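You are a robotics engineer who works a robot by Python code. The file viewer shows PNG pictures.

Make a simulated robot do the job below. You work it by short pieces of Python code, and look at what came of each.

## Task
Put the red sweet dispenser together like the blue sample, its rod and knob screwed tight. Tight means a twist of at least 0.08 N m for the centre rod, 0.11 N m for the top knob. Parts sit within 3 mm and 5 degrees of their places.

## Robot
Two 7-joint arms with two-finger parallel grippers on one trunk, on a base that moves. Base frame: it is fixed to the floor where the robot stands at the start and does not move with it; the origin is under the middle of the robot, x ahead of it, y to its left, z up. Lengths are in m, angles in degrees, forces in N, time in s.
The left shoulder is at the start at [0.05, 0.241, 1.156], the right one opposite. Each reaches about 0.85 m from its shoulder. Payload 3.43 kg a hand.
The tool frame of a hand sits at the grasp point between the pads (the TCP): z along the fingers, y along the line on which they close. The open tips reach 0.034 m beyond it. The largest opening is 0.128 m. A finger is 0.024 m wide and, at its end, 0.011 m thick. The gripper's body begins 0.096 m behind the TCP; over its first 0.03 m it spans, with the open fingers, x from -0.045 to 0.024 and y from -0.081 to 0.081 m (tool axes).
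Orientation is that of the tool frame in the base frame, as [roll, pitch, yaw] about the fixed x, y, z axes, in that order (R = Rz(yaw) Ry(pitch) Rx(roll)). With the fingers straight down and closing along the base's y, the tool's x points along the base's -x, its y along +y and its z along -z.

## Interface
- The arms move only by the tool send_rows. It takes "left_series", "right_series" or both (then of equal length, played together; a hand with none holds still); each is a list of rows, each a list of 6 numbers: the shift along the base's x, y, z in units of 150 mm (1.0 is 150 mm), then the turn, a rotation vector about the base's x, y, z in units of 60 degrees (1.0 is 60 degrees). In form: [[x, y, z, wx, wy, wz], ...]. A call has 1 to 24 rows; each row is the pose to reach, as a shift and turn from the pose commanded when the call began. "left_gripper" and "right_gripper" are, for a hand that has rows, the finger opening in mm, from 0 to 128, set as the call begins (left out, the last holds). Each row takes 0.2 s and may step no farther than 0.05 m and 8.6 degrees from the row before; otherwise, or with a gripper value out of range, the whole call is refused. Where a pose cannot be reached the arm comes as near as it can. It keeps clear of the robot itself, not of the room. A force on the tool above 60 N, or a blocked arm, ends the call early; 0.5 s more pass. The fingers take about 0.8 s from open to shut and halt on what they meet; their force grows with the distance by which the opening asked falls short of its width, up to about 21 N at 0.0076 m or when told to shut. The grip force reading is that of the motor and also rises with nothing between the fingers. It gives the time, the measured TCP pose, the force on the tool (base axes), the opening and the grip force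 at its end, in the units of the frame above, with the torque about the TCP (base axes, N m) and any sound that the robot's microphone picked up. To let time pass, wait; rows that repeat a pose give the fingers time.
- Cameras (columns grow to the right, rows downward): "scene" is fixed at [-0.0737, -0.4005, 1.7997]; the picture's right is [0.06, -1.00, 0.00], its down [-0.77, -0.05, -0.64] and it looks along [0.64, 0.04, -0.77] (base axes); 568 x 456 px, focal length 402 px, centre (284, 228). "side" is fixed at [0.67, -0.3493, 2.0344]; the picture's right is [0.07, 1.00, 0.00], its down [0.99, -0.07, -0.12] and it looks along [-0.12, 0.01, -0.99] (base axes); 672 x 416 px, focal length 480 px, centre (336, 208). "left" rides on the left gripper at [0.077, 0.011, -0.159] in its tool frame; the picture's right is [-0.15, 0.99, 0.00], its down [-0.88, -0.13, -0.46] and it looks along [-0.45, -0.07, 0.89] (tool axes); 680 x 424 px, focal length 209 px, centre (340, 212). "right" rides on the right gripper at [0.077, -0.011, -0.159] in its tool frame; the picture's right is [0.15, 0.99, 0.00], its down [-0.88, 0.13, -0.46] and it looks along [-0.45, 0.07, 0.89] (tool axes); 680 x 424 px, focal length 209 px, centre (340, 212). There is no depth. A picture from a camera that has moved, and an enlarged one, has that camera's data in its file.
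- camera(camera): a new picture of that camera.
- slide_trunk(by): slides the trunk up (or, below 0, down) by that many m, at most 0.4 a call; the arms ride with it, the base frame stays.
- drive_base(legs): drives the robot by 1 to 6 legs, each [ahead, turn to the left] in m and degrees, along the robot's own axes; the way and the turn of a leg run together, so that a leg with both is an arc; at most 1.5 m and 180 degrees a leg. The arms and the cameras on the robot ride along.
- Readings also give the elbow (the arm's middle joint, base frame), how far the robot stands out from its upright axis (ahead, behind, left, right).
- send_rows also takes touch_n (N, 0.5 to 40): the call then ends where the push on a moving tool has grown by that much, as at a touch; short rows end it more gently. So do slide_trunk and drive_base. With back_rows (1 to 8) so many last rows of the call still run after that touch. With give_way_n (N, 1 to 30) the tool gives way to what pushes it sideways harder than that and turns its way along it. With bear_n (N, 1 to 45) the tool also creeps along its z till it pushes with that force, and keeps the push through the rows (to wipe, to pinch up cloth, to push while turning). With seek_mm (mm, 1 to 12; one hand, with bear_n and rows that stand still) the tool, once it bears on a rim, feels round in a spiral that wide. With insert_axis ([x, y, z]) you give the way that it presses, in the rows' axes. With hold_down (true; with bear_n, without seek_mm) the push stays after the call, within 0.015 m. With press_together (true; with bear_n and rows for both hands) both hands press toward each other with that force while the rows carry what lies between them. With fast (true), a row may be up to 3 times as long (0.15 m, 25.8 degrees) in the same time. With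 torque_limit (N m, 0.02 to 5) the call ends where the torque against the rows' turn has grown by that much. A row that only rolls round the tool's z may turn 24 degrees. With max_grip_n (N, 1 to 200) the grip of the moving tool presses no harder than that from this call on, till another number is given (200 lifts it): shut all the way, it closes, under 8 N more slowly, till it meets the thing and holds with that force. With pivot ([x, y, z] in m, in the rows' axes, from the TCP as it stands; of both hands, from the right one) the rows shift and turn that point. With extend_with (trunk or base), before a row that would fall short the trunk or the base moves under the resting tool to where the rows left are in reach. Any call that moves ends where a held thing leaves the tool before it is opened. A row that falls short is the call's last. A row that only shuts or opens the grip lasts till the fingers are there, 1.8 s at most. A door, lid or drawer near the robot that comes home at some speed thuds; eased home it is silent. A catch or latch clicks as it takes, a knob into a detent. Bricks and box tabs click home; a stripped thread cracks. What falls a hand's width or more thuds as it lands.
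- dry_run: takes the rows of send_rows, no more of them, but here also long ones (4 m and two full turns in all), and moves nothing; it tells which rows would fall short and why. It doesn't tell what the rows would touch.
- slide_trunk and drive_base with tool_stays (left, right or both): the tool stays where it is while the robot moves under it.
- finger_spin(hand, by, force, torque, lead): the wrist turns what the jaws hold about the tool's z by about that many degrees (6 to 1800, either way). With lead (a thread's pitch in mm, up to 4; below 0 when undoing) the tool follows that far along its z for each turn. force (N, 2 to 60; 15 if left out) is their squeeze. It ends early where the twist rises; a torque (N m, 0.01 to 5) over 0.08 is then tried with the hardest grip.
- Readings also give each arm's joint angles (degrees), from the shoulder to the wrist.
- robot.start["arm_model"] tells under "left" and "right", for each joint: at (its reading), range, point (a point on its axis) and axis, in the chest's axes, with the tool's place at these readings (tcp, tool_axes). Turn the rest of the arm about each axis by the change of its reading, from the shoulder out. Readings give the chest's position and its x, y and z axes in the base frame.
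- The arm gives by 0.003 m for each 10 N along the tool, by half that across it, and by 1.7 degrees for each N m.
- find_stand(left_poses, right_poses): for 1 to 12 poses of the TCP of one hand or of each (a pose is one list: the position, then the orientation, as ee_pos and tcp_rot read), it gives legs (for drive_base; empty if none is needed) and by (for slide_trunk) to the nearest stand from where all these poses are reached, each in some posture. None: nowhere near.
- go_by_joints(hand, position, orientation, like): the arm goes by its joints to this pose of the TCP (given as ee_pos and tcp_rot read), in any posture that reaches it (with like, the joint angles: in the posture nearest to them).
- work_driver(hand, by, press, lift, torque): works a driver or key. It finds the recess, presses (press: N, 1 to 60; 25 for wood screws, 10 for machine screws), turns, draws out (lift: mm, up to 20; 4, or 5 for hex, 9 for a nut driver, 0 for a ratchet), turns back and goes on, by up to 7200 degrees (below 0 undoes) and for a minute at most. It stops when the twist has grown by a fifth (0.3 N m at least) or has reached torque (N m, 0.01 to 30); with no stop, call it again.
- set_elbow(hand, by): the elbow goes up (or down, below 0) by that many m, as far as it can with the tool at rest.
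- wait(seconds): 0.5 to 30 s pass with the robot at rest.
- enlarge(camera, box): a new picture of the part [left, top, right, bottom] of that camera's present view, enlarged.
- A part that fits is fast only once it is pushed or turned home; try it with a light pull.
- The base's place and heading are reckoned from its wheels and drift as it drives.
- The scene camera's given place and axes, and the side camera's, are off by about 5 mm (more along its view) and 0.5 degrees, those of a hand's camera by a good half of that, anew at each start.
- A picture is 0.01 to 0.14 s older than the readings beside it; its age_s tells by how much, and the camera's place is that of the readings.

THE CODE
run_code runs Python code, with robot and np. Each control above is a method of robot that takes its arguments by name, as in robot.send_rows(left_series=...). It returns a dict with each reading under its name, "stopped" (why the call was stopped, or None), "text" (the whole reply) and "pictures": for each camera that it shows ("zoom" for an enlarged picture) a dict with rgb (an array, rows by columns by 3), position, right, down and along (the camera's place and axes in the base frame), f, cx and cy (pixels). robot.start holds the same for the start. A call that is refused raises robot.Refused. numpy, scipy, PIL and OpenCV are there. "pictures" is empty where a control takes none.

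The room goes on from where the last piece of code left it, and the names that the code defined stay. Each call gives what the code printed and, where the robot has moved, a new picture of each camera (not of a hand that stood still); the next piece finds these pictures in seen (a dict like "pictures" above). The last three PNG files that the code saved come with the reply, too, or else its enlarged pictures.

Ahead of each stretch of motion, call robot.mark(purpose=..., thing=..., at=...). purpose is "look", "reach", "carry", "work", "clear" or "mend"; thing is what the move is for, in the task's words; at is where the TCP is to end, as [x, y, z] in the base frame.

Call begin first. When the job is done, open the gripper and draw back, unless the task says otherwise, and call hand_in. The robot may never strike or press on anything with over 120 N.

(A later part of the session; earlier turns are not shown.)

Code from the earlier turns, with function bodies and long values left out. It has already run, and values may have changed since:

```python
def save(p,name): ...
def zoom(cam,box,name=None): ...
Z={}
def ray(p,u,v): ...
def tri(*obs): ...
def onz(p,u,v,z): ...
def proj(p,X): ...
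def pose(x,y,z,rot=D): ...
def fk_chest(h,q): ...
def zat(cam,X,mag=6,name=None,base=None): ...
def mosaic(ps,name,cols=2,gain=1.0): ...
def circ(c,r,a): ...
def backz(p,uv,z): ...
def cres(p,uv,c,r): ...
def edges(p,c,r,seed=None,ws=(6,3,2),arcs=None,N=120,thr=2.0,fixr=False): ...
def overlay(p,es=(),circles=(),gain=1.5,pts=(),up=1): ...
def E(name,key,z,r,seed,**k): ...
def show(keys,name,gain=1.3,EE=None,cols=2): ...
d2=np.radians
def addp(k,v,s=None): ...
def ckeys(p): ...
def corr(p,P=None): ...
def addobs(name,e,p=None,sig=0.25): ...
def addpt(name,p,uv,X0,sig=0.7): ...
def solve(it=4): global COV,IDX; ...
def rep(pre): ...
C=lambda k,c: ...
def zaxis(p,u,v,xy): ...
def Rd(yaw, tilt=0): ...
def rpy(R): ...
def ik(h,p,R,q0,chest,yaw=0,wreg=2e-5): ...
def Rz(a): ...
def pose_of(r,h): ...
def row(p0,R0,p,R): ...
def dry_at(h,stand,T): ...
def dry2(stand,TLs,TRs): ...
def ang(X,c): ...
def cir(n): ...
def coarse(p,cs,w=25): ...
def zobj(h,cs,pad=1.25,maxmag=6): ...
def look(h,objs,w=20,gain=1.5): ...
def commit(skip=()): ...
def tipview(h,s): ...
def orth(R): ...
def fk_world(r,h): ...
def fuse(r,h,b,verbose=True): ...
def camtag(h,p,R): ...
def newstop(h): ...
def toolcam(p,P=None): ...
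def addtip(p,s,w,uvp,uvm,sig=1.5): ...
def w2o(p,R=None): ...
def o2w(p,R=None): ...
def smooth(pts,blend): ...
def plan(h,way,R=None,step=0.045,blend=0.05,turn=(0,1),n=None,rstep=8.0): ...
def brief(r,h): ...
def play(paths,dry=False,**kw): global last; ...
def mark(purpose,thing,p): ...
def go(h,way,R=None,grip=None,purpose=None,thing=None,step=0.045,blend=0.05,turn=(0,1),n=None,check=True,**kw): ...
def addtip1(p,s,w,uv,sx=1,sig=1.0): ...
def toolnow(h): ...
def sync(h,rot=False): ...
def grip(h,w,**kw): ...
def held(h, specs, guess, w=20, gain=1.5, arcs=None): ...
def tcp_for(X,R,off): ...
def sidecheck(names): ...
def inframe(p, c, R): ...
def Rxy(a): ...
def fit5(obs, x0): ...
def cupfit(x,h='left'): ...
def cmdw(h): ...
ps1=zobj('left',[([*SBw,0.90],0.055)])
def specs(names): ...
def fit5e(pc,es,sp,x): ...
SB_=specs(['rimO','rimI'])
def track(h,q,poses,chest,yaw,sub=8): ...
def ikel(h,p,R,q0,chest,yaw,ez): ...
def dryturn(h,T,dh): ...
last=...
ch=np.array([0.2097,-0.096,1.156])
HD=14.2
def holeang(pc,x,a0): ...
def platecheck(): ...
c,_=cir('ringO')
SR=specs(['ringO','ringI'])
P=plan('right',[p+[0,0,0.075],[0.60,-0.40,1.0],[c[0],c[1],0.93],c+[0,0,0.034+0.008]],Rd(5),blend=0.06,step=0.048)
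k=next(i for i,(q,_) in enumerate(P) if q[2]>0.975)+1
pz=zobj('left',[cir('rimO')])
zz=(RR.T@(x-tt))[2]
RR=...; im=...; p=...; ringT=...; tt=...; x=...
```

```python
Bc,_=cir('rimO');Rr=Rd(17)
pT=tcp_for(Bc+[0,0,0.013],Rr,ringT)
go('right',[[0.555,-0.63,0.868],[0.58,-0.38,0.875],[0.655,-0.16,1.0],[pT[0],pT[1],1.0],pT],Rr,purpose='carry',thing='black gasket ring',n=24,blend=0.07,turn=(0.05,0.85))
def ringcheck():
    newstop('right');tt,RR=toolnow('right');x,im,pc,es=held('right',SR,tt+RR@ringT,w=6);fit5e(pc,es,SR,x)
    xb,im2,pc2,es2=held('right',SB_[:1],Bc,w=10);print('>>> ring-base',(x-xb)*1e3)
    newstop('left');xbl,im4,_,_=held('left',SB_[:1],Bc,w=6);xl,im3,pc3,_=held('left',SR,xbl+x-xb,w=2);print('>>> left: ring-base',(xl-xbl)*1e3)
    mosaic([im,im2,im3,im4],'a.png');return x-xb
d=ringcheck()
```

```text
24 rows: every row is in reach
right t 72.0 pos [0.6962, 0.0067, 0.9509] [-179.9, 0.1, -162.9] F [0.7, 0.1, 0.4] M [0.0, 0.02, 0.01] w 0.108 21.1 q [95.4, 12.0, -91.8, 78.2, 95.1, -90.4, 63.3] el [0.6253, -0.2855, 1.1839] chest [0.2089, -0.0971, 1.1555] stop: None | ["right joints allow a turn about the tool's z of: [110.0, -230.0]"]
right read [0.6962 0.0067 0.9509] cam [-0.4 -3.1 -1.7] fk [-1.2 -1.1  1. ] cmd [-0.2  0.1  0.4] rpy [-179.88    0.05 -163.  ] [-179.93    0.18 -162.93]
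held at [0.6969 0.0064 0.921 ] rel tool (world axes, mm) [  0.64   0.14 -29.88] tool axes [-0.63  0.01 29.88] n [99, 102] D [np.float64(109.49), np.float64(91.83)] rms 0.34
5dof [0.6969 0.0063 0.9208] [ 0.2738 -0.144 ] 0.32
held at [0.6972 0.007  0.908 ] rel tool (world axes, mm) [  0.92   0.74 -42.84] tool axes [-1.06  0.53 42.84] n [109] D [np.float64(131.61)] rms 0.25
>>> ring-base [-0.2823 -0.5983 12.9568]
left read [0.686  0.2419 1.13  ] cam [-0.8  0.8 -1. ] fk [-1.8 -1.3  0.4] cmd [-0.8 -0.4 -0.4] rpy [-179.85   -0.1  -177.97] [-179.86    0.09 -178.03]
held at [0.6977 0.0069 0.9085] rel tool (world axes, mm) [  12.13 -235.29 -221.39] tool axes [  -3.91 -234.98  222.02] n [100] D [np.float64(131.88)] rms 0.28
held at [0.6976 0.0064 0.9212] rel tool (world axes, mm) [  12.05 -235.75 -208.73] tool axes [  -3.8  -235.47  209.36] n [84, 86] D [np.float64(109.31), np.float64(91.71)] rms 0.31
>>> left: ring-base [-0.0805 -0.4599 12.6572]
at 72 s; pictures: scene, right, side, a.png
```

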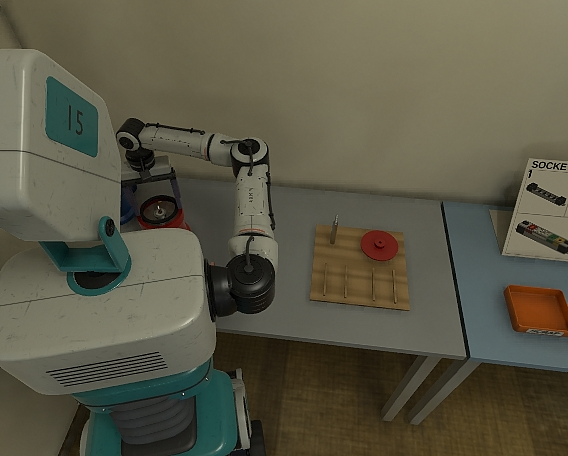

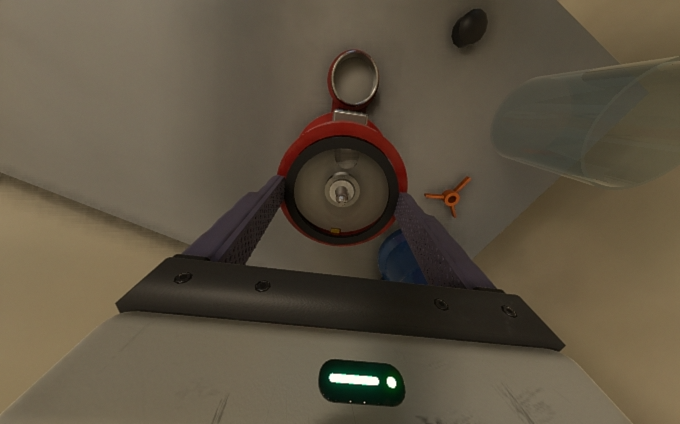

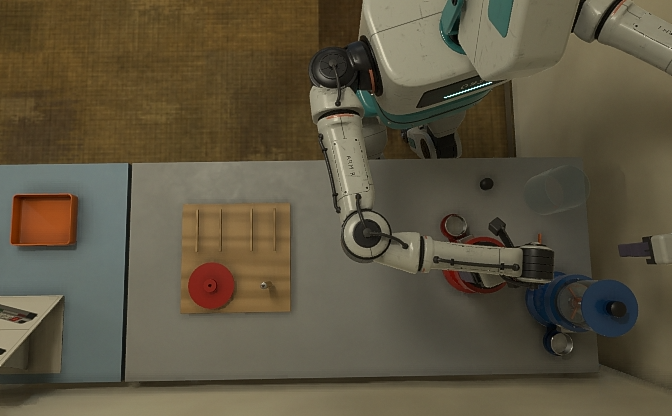

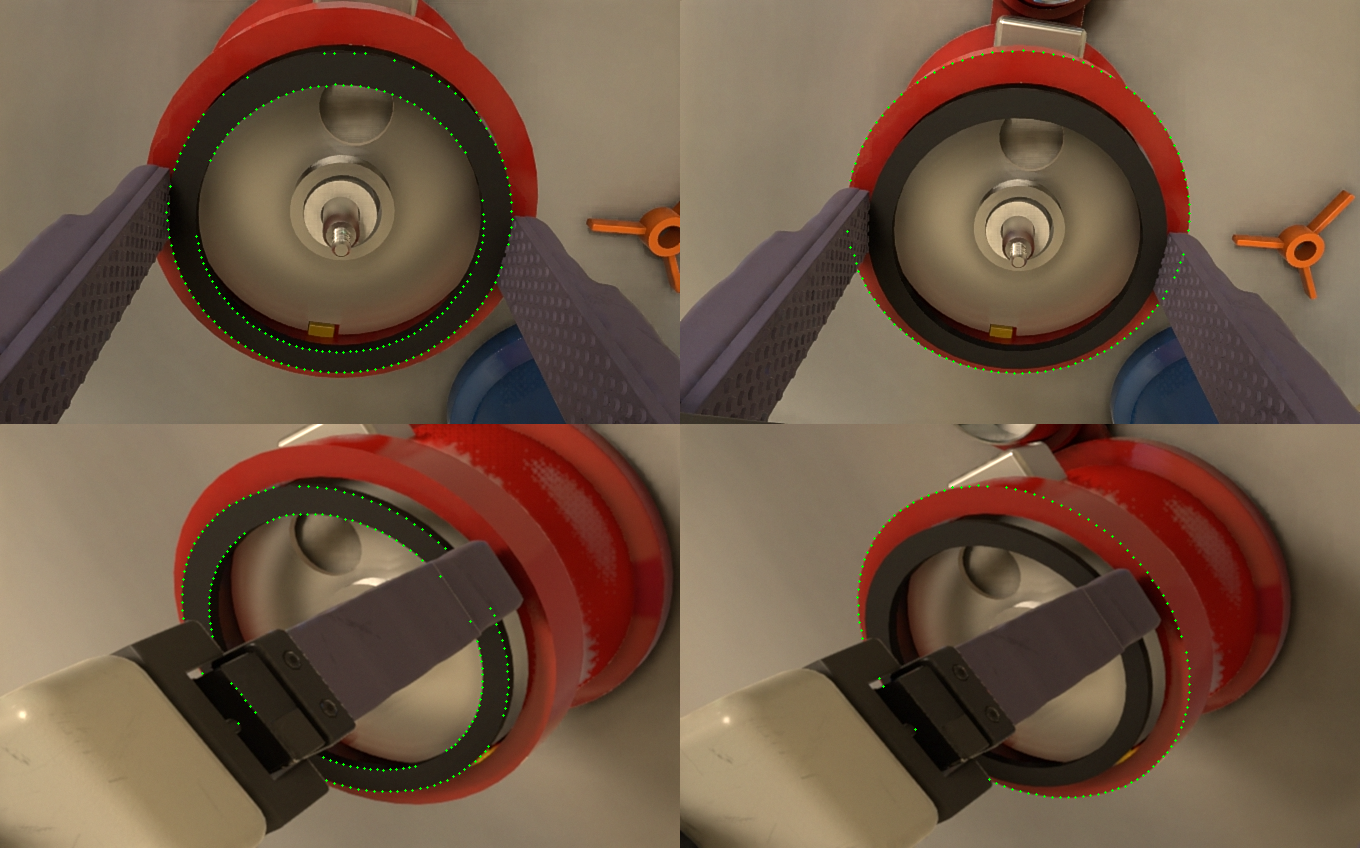

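```python
p,R=cmdw('right')
go('right',[p+[0.0002,0.0005,-0.003],p+[0.0002,0.0005,-0.0105]],purpose='carry',thing='black gasket ring',step=0.003,touch_n=2,blend=0.001)
d=ringcheck()
```

```text
5 rows: every row is in reach
right t 73.7 pos [0.6962, 0.006, 0.9426] [180.0, 0.1, -162.9] F [-0.3, 0.2, -0.3] M [0.02, 0.01, -0.01] w 0.108 20.2 q [94.5, 12.0, -92.2, 78.1, 94.4, -89.7, 63.2] el [0.6263, -0.2875, 1.1797] chest [0.2088, -0.0972, 1.1555] stop: stopped in row 5 (right hand): the force on the tool changed by as much as was asked; the commanded pose now lies on the row's line, as far along as the tool got | ["right joints allow a turn about the tool's z of: [110.0, -230.0]", "stopped in row 5 (right hand): the force on the tool changed by as much as was asked; the commanded pose now lies on the row's line, as far along as the tool got"]
right read [0.6962 0.006  0.9426] cam [ 0.1 -1.3 -0.3] fk [-0.4 -0.8  0.2] cmd [0. 0. 0.] rpy [-179.9     0.02 -163.01] [-179.91    0.13 -162.97]
held at [0.6972 0.0061 0.9127] rel tool (world axes, mm) [  0.62   0.15 -29.9 ] tool axes [-0.63  0.01 29.9 ] n [103, 104] D [np.float64(109.52), np.float64(91.77)] rms 0.34
5dof [0.6972 0.0061 0.9126] [ 0.3017 -0.0457] 0.31
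held at [0.6968 0.0066 0.9088] rel tool (world axes, mm) [  0.2    0.58 -33.77] tool axes [-0.35  0.56 33.77] n [107] D [np.float64(132.17)] rms 0.27
>>> ring-base [ 0.4252 -0.436   3.8645]
left read [0.6859 0.2419 1.1299] cam [-0.8  0.8 -0.9] fk [-1.8 -1.4  0.5] cmd [-0.7 -0.4 -0.3] rpy [-179.85   -0.1  -177.96] [-179.86    0.09 -178.04]
held at [0.6976 0.0068 0.9087] rel tool (world axes, mm) [  12.21 -235.26 -221.2 ] tool axes [  -3.99 -234.95  221.82] n [97] D [np.float64(131.93)] rms 0.28
held at [0.6983 0.0064 0.912 ] rel tool (world axes, mm) [  12.86 -235.72 -217.84] tool axes [  -4.61 -235.44  218.47] n [79, 83] D [np.float64(109.26), np.float64(91.65)] rms 0.31
>>> left: ring-base [ 0.6503 -0.4593  3.3567]
at 74 s; pictures: scene, right, side, a.png
```

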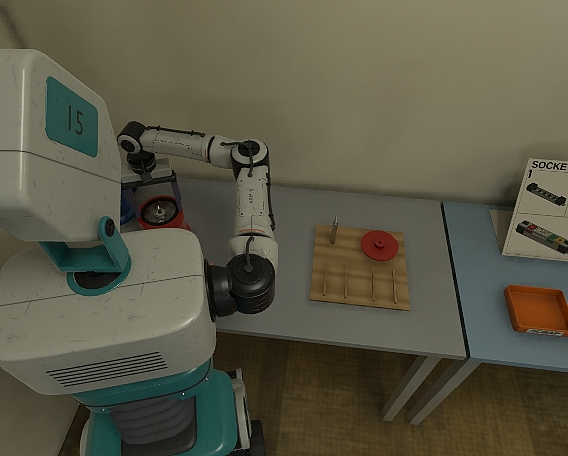

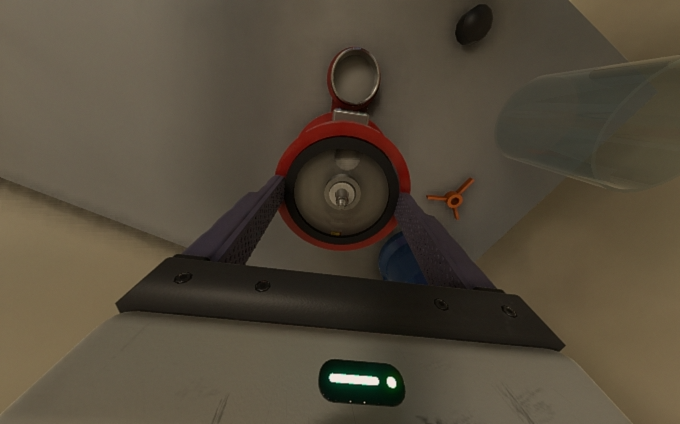

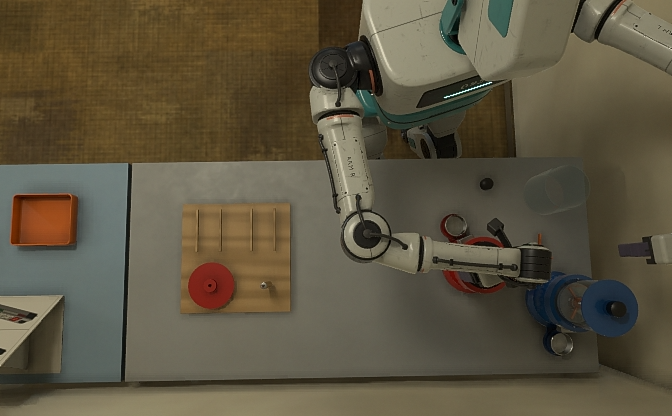

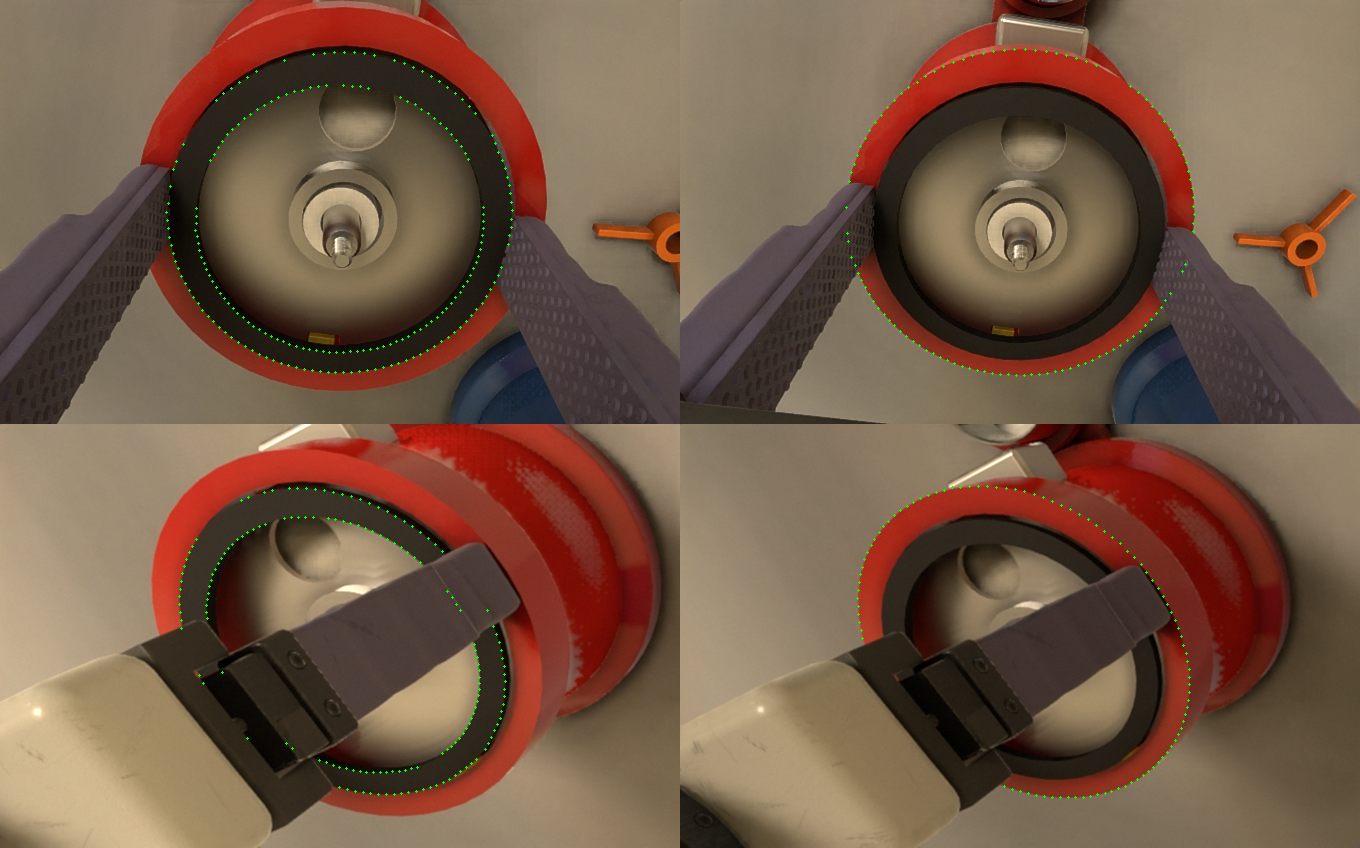

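```python
p,R=cmdw('right');mark('clear','black gasket ring',p);grip('right',118)
newstop('right');xb,im2,pc2,es2=held('right',SB_,Bc,w=10)
e=edges(pc2,xb-[0,0,0.008],SR[1][1],ws=(5,2,1.5),arcs=[(110,270)]);print(e['c']-xb,e['r']*2000,e['n'])
newstop('left');pz=corr(zobj('left',[cir('rimO')]))
mosaic([overlay(pc2,[e],circles=[(xb-[0,0,0.008],SR[1][1]),(xb-[0,0,0.013],SR[1][1])],gain=2.2),overlay(pz,gain=2)],'a.png')
```

```text
right t 74.4 pos [0.6962, 0.006, 0.9426] [180.0, 0.1, -162.9] F [-0.7, 0.3, 0.0] M [0.02, 0.01, -0.01] w 0.118 0.1 q [94.5, 12.0, -92.2, 78.1, 94.4, -89.7, 63.3] el [0.6263, -0.2875, 1.1797] chest [0.2088, -0.0971, 1.1555] stop: None | ['left_mean force: [-0.14, 0.33, -0.08]', 'right_mean force: [0.21, -0.16, 0.14]', "right joints allow a turn about the tool's z of: [110.0, -230.0]"]
right read [0.6962 0.006  0.9426] cam [ 0.  -1.3 -0.3] fk [-0.4 -0.6  0.2] cmd [0. 0. 0.] rpy [-179.9     0.01 -163.01] [-179.91    0.13 -163.06]
held at [0.6968 0.0066 0.9089] rel tool (world axes, mm) [  0.21   0.59 -33.67] tool axes [-0.37  0.56 33.67] n [104, 117] D [np.float64(132.2), np.float64(111.96)] rms 0.23
[-0.0001 -0.0008 -0.008 ] 90.38760719535004 54
left read [0.6859 0.2419 1.1299] cam [-0.8  0.8 -0.9] fk [-1.8 -1.3  0.5] cmd [-0.7 -0.4 -0.3] rpy [-179.85   -0.1  -177.97] [-179.86    0.09 -178.03]
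at 74 s; pictures: scene, right, side, a.png
```

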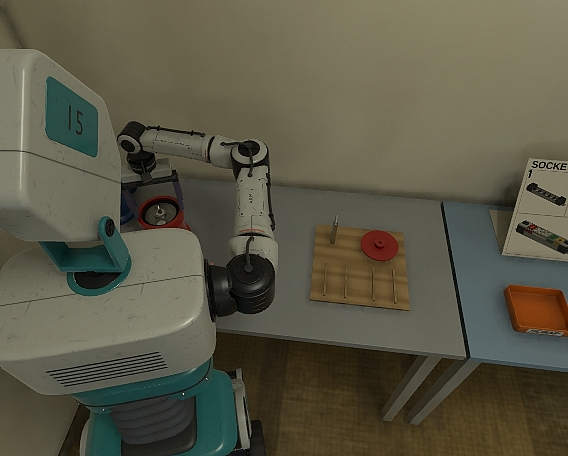

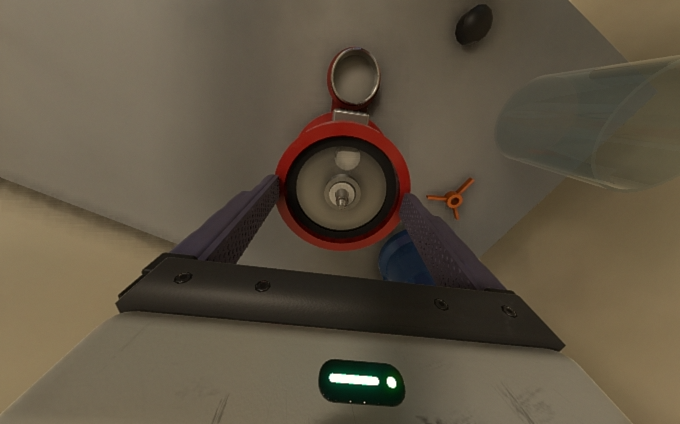

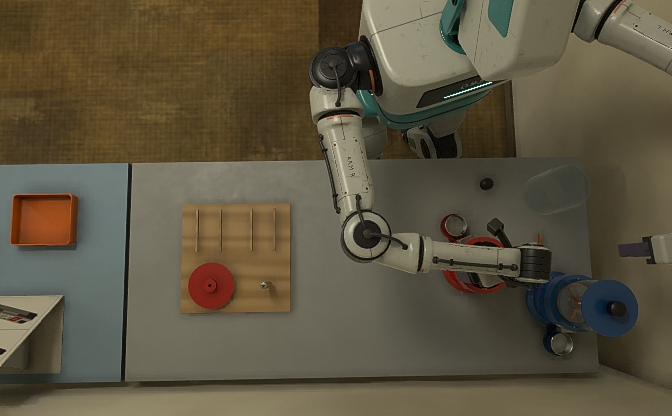

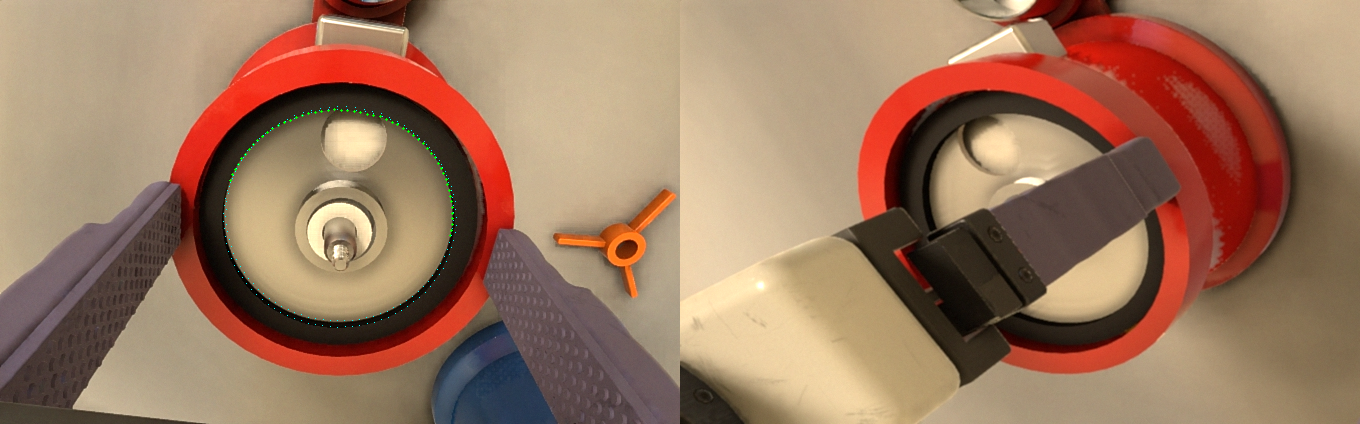

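```python
look('right',['stir','base'],w=10);look('left',['stir','base'],w=10);commit()
c,_=cir('stirH');pzr=corr(zobj('right',[(c,0.04)]));pzl=corr(zobj('left',[(c,0.04)]))
def armpts(z,a0=170.8): return [[c[0]+0.0405*np.cos(d2(a)),c[1]+0.0405*np.sin(d2(a)),z] for a in(a0,a0+120,a0+240)]
prs=corr(zat('scene',[0.705,-0.508,0.86]));prd=corr(zat('side',[0.702,-0.525,0.86]))
mosaic([overlay(pzr,up=2),overlay(pzl,pts=armpts(c[2]-0.006),up=2)],'a.png',cols=1);mosaic([overlay(prs),overlay(prd)],'b.png');print(c)
```

```text
right stirH d [-0.3 -0.6] D 23.1/23.1 117 0.21 
right stirB d [-0.3 -0.6] D 13.5/13.5 120 0.12 
right rimO d [-0.1 -0.8] D 132.2/131.8 105 0.27 
right rimI d [-0.1 -0.8] D 112.0/111.6 118 0.19 
left stirH d [-0.  -0.6] D 23.2/23.1 116 0.2 
left stirB d [ 0.  -0.6] D 13.3/13.5 120 0.13 
left rimO d [ 0.6 -0.8] D 131.9/131.8 90 0.24 
left rimI d [ 0.6 -0.9] D 111.6/111.6 92 0.2 
high [('globeT', 'l0', 3.13), ('globeB', 'l0', 3.32), ('knobT', 'l18', 0.54)]
[0.6715 0.193  0.7954]
at 74 s; pictures: a.png, b.png
```

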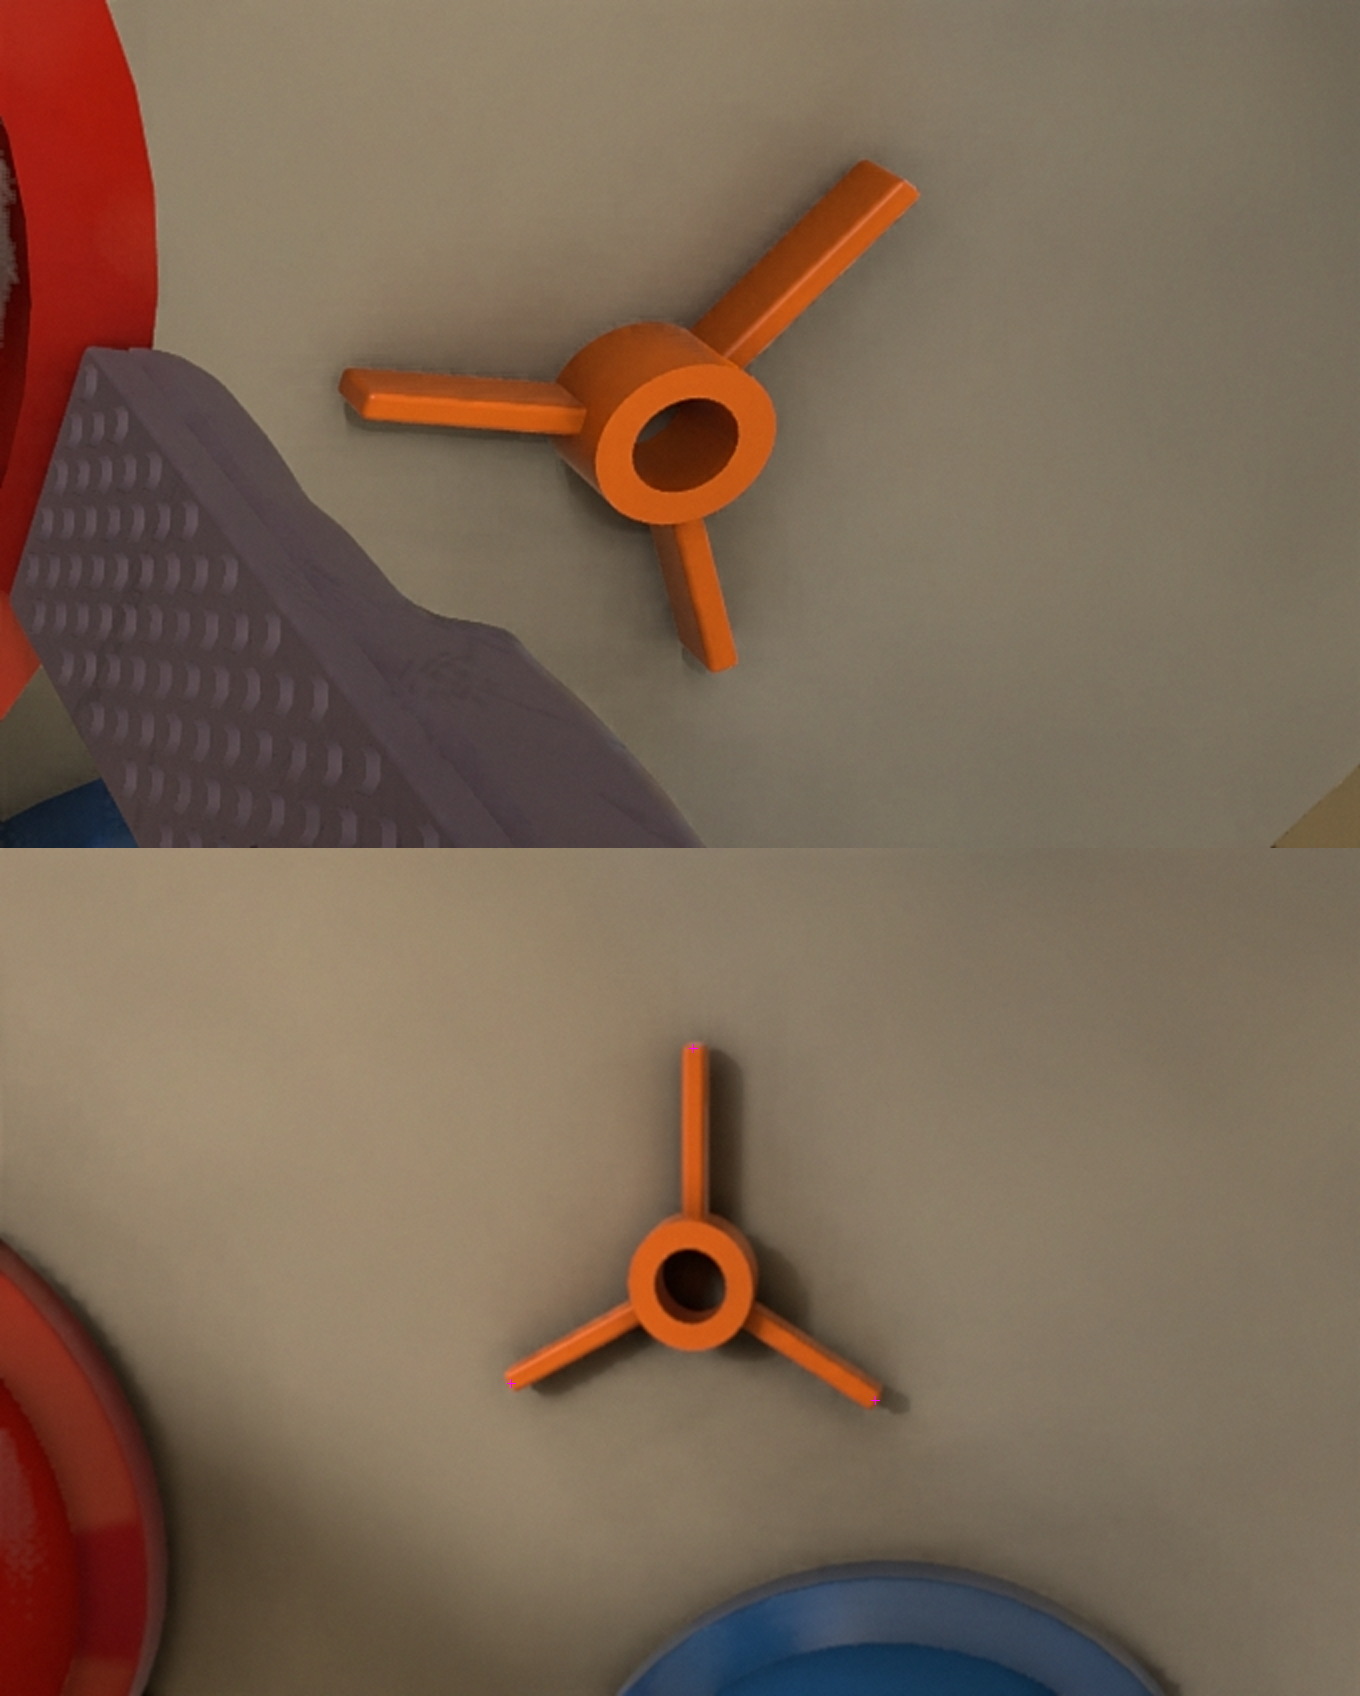

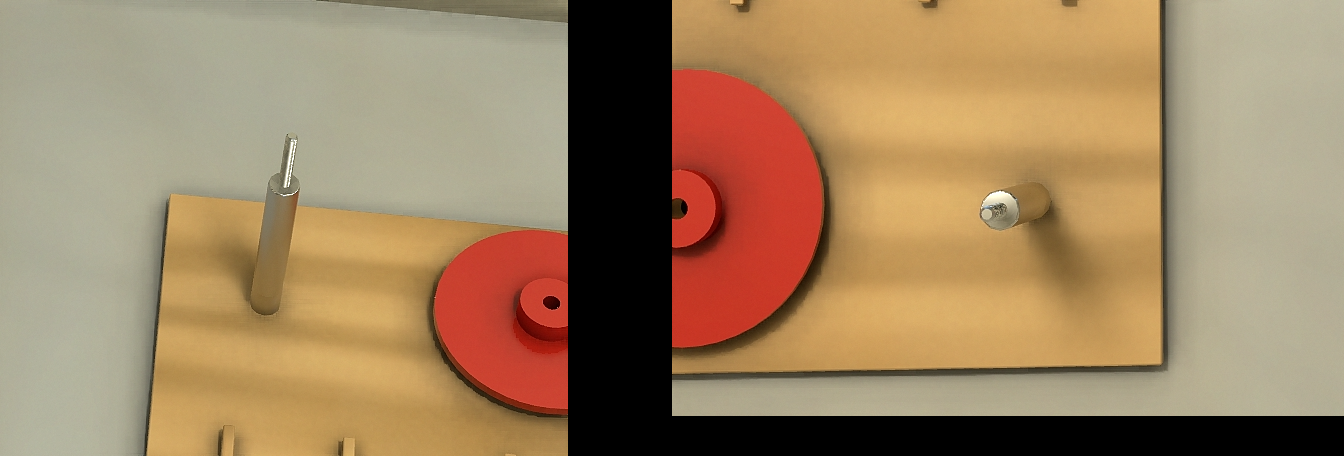

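```python
for a,b in[((909,187),(694,199)),((364,407),(510,534)),((724,666),(876,550))]:
    X,e=tri((pzr,a[0]/2,a[1]/2),(pzl,b[0]/2,b[1]/2));print(X,e,(c[2]-X[2])*1e3,ang(X,c))
X,_=tri((pzr,909/2,187/2),(pzl,347,99.5));print('arm bottom',zaxis(pzr,861/2,161/2,X[:2]+[0,-0.002]))
Rt=tri((prs,292,137),(prd,314,214),(C('lid','left'),442,368));print('rod top',Rt);rodxy=Rt[0][:2]
print(zaxis(prs,284,185,rodxy),zaxis(prs,265,304,rodxy))
# the sample's stirrer: are its arms as far under the hub top?
ps1c=corr(ps1);pj=corr(dict(Z['j'],cam='side'))
e=edges(C('sample','side'),[0,0,cir('rimO')[0][2]],0.0659,(288,216),ws=(8,3,2),arcs=[(170,370)]);SBw=e['c'][:2];print('sample',SBw)
print('sample arm tips',tri((ps1c,396,111),(pj,256,61)),tri((ps1c,279,329),(pj,275,313)),'hub top',zaxis(ps1c,401,238,SBw))
_=track('left',last['left_joint angles'],[([0.665,0.193,1.08],Rd(0)),([0.6715,0.193,0.82],Rd(0)),([0.6715,0.193,0.98],Rd(0)),([0.697,0.007,0.99],Rd(-4)),([0.697,0.007,0.94],Rd(-4))],ch,HD)
```

```text
[0.6314 0.1997 0.7894] [0. 0.] 6.005994551519844 (170.5, 0.0407)
[0.6859 0.1549 0.7894] [0.0002 0.0002] 5.949482346925161 (-69.3, 0.0407)
[0.697  0.2245 0.7892] [0.0003 0.0003] 6.214522780419562 (51.1, 0.0405)
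arm bottom (np.float64(0.7811), array([ 0.1, -0. ]))
rod top (array([ 0.7047, -0.5123,  0.9215]), array([0.0003, 0.0003, 0.0004]))
(np.float64(0.8857), array([0.1, 0.4])) (np.float64(0.7885), array([0. , 0.3]))
sample [0.8017 0.2145]
sample arm tips (array([0.7645, 0.1973, 0.9135]), array([0.0001, 0.0001])) (array([0.8357, 0.1936, 0.9122]), array([0.0002, 0.0002])) hub top (np.float64(0.9195), array([-0.3,  0. ]))
[0.665 0.193 1.08 ] [ 112.   30.  -95.   80.  -73.  100. -144.] err 0.0000 el [0.414 0.349 1.258]
[0.672 0.193 0.82 ] [  85.   31. -101.   83.  -92.   76. -142.] err 0.0000 el [0.43  0.356 1.13 ]
[0.672 0.193 0.98 ] [  88.   32.  -76.   85.  -93.  103. -142.] err 0.0000 el [0.429 0.359 1.151]
[0.697 0.007 0.99 ] [  91.    4.  -78.   70.  -93.  101. -132.] err 0.0000 el [0.5   0.226 1.167]
[0.697 0.007 0.94 ] [  87.    5.  -82.   71.  -95.   96. -132.] err 0.0000 el [0.499 0.231 1.145]
at 74 s; pictures: none, as the robot has not moved
```

```python
tt,RR=toolnow('right');wc=tt+[0,0,0.236]
p1=corr(zat('side',wc-[0.005,0.014,0.03],4));p2=corr(zat('scene',wc-[0,0,0.08],4))
mosaic([overlay(p1,circles=[(wc,0.05),(wc,0.074)],gain=2),overlay(p2,circles=[(wc,0.074),(wc-[0,0,0.1],0.074)],gain=2)],'a.png')
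Rs=Rd(0,7);pg=c-[0,0,0.0057]-Rs@[0,0,0.0338]
_=track('left',last['left_joint angles'],[([0.655,0.193,1.08],Rs),(pg,Rs),([0.66,0.18,0.98],Rs),([0.693,0.007,0.99],Rd(-4,7)),([0.693,0.007,0.94],Rd(-4,7))],ch,HD)
```

```text
[0.655 0.193 1.08 ] [ 113.   36.  -93.   91.  -76.   95. -140.] err 0.0000 el [0.392 0.372 1.256]
[0.667 0.193 0.823] [  80.   37.  -94.   92. -103.   75. -137.] err 0.0000 el [0.406 0.377 1.11 ]
[0.66 0.18 0.98] [  91.   37.  -81.   96.  -93.   94. -135.] err 0.0000 el [0.41  0.378 1.165]
[0.693 0.007 0.99 ] [  97.    9.  -87.   81.  -89.   91. -126.] err 0.0000 el [0.49  0.252 1.196]
[0.693 0.007 0.94 ] [  92.    9.  -90.   82.  -93.   87. -125.] err 0.0000 el [0.491 0.255 1.169]
at 74 s; pictures: a.png
```

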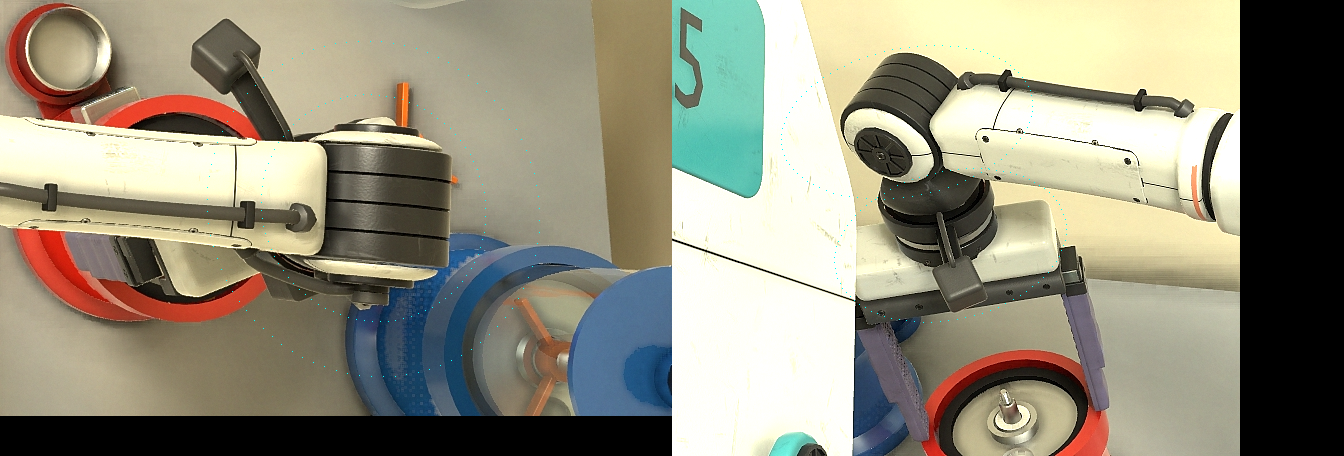

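```python
sync('right');sync('left');p,R=cmdw('right')
go('right',[p+[0,0,0.045]],purpose='clear',thing='black gasket ring',step=0.03)
PR=plan('right',[p+[0,-0.03,0.065],[*rodxy,1.005],[*rodxy,0.935]],Rd(10),n=18,blend=0.05)
PL=plan('left',[[c[0]-0.003,c[1],1.08],c+[0,0,0.034+0.008]],Rd(0),n=18,blend=0.04)
assert play({'right':PR,'left':PL},dry=True)
mark('reach','orange stirrer',c+[0,0,0.042]);play({'right':PR,'left':PL},right_gripper=36)
newstop('left');SS=specs(['stirH','stirB']);x,im,_,_=held('left',SS,c);ims=look('left',['stir','base'],w=15);commit()
newstop('right');pz=corr(zobj('right',[([*rodxy,0.79],0.012),([*rodxy,0.92],0.012)]))
mosaic([im]+ims[1:]+[overlay(pz,circles=[([*rodxy,0.7885],0.008),([*rodxy,0.8857],0.008),([*rodxy,0.9215],0.003)])],'a.png')
```

```text
2 rows: every row is in reach
right t 75.2 pos [0.6948, 0.0061, 0.9888] [180.0, 0.2, -162.9] F [0.2, -0.9, 0.0] M [0.0, -0.01, 0.01] w 0.118 0.2 q [98.2, 11.8, -88.9, 77.1, 97.1, -94.3, 62.9] el [0.6211, -0.2833, 1.1987] chest [0.2088, -0.0971, 1.1555] stop: None | ["right joints allow a turn about the tool's z of: [110.0, -230.0]"]
18 rows: every row is in reach
right t 79.3 pos [0.7041, -0.5112, 0.9347] [179.9, -0.1, -170.2] F [0.6, -0.8, 0.3] M [0.0, 0.02, -0.01] w 0.0364 0.2 q [90.4, 88.4, -87.5, 97.0, 90.5, -92.9, 13.0] el [0.4225, -0.6108, 1.1535] chest [0.2104, -0.0953, 1.1538] stop: None | ["left joints allow a turn about the tool's z of: [30.0, -310.0]", "right joints allow a turn about the tool's z of: [160.0, -180.0]"]
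left t 79.3 pos [0.6714, 0.1933, 0.8378] [179.9, -0.2, -179.9] F [0.0, 0.2, 0.0] M [-0.02, 0.01, 0.02] w 0.0363 0.1 q [88.7, 31.2, -102.7, 83.6, -89.6, 76.7, -141.8] el [0.428, 0.355, 1.1425] chest [0.2104, -0.0953, 1.1538] stop: None | ["left joints allow a turn about the tool's z of: [30.0, -310.0]", "right joints allow a turn about the tool's z of: [160.0, -180.0]"]
left read [0.6714 0.1933 0.8378] cam [ 0.2 -0.4  1.1] fk [ 0.6 -0.2 -0.1] cmd [-0.3 -0.9 -0.4] rpy [179.84  -0.21 179.86] [179.94  -0.1  179.96]
held at [0.6721 0.1938 0.7951] rel tool (world axes, mm) [  0.1    0.06 -42.93] tool axes [-0.25 -0.05 42.93] n [112, 120] D [np.float64(23.01), np.float64(13.53)] rms 0.31
left stirH d [0.5 0.9] D 23.0/23.1 114 0.19 
left stirB d [0.5 0.9] D 13.5/13.5 119 0.19 
left rimO d [-0.2  1.6] D 131.0/131.8 38 0.25 BAD
left rimI d [-0.2  1.6] D 110.7/111.5 45 0.28 
high [('globeT', 'l0', 3.13), ('globeB', 'l0', 3.33), ('knobT', 'l18', 0.53)]
right read [ 0.7041 -0.5112  0.9347] cam [-0.5 -1.9 -0.3] fk [ 1.4  0.  -0.6] cmd [-0.1 -1.7  0.3] rpy [ 179.94   -0.07 -170.03] [ 179.87   -0.06 -170.15]
at 79 s; pictures: scene, right, left, side, a.png
```

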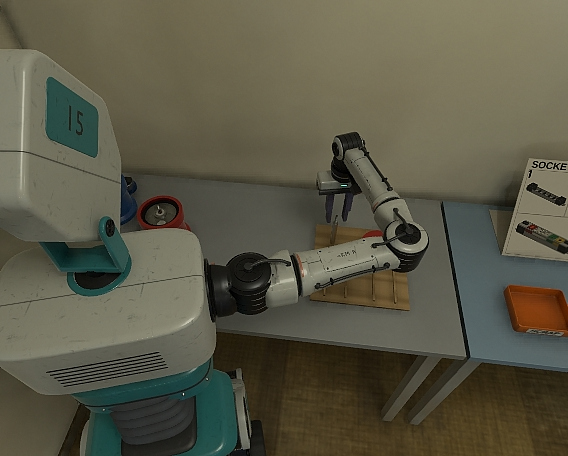

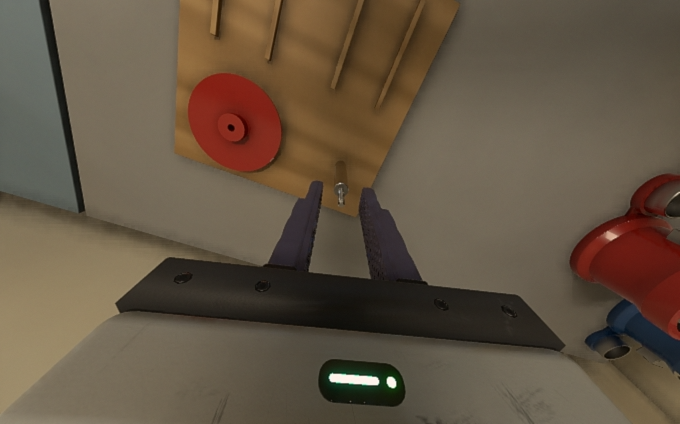

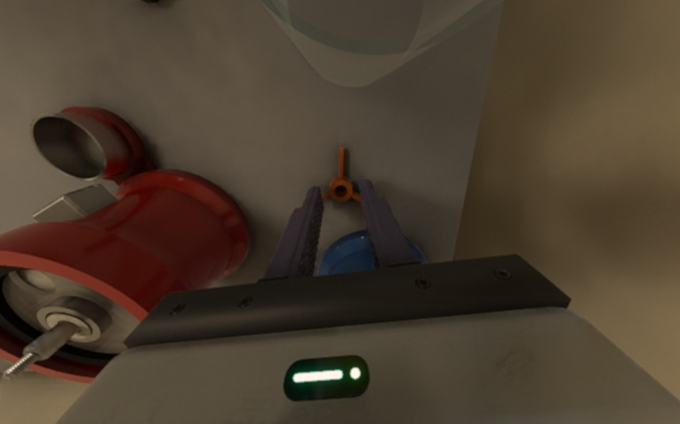

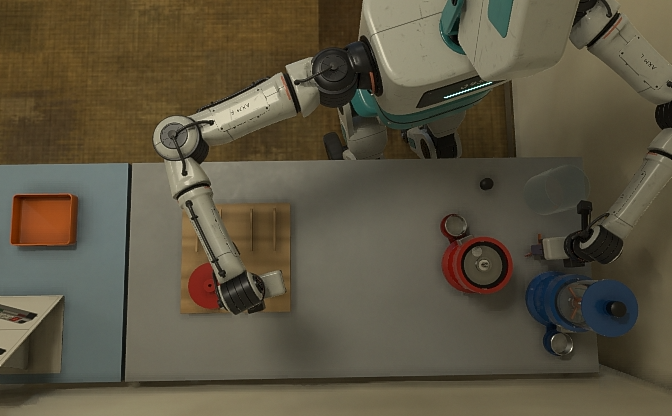

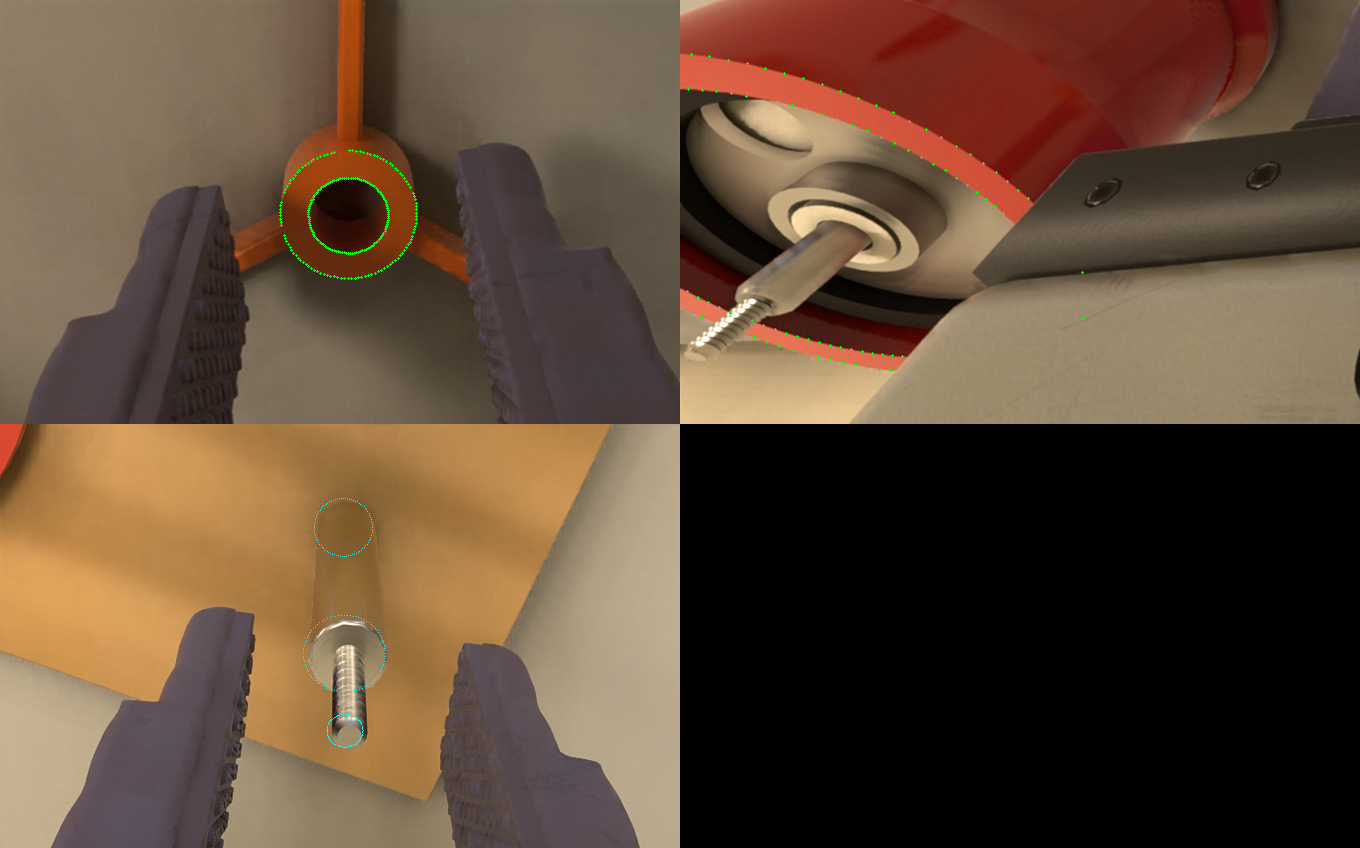

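```python
Bc,_=cir('rimO');pth=corr(zobj('left',[(Bc+[0,0,0.017],0.006)]))
p,R=cmdw('left')
go('left',[p+[0.0002,0,-0.0143]],purpose='reach',thing='orange stirrer',step=0.006)
newstop('left');x,im0,_,_=held('left',SS,c);tt,RR=toolnow('left');zz=(RR.T@(x-tt))[2];print(zz);ims=[im0]
if 0.0277<zz<0.0295:
    grip('left',0)
    newstop('left');x,im0,_,_=held('left',SS,c)
    p,R=cmdw('left')
    go('left',[p+[0,0,0.015]],purpose='carry',thing='orange stirrer',step=0.007)
    newstop('left');tt,RR=toolnow('left');x,im,pc,es=held('left',SS,tt+RR@[0,0,0.0285]);fit5e(pc,es,SS,x);stirT=RR.T@(x-tt);ims=[im0,im]
mosaic(ims+[overlay(pth,pts=[Bc+[0,0,z] for z in(0.012,0.024)])],'a.png')
```

```text
4 rows: every row is in reach
left t 80.4 pos [0.6701, 0.1924, 0.824] [180.0, -0.2, -179.9] F [-0.1, 0.8, 3.2] M [-0.04, 0.01, -0.03] w 0.0361 0.0 q [87.3, 30.9, -103.2, 83.0, -90.6, 75.3, -141.8] el [0.4331, 0.3577, 1.1357] chest [0.2102, -0.0954, 1.1539] stop: None | ["left joints allow a turn about the tool's z of: [30.0, -310.0]"]
left read [0.6701 0.1924 0.824 ] cam [ 0.3  1.4 -0.2] fk [ 1.5  0.7 -0.1] cmd [ 1.2 -0.  -0.9] rpy [179.89  -0.16 179.96] [179.93  -0.01 179.99]
held at [0.6714 0.1941 0.7952] rel tool (world axes, mm) [  0.55   0.72 -28.67] tool axes [-0.62  0.67 28.67] n [111, 119] D [np.float64(23.04), np.float64(13.54)] rms 0.34
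0.028669406794222297
left t 81.2 pos [0.6702, 0.1924, 0.8243] [180.0, -0.1, -179.9] F [-1.7, 0.6, 3.4] M [-0.01, -0.01, -0.05] w 0.0217 20.7 q [87.3, 31.0, -103.2, 83.0, -90.6, 75.3, -141.8] el [0.4313, 0.3563, 1.1366] chest [0.2102, -0.0954, 1.1539] stop: None | ['left_mean force: [-0.19, 0.46, 2.83]', 'right_mean force: [0.26, -0.34, 0.21]', "left joints allow a turn about the tool's z of: [30.0, -310.0]"]
left read [0.6702 0.1924 0.8243] cam [ 0.2  1.5 -0.2] fk [ 1.3  1.6 -0.4] cmd [ 1.1 -0.  -1.2] rpy [179.96  -0.1  179.97] [ 179.93   -0.01 -179.91]
held at [0.6717 0.1936 0.7948] rel tool (world axes, mm) [  0.8   -0.02 -29.31] tool axes [-0.85 -0.05 29.31] n [101, 106] D [np.float64(22.97), np.float64(13.57)] rms 0.51
3 rows: every row is in reach
left t 82.3 pos [0.6715, 0.1915, 0.8369] [180.0, -0.2, -179.9] F [0.0, 0.5, 0.4] M [-0.01, 0.02, 0.01] w 0.0217 21.2 q [88.5, 31.2, -102.5, 83.6, -89.8, 76.7, -141.8] el [0.4287, 0.3562, 1.1428] chest [0.2104, -0.0953, 1.1538] stop: None | ["left joints allow a turn about the tool's z of: [30.0, -310.0]"]
left read [0.6715 0.1915 0.8369] cam [-0.4  1.1  1.3] fk [0.7 1.3 0.3] cmd [-0.2  0.9  1.2] rpy [179.84  -0.04 179.92] [179.98  -0.03 179.92]
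held at [0.6727 0.1927 0.8079] rel tool (world axes, mm) [  0.83   0.09 -29.31] tool axes [-0.85  0.01 29.31] n [98, 111] D [np.float64(22.93), np.float64(13.67)] rms 0.71
5dof [0.6721 0.1927 0.8094] [0.3703 1.2844] 0.64
at 82 s; pictures: scene, left, side, a.png
```

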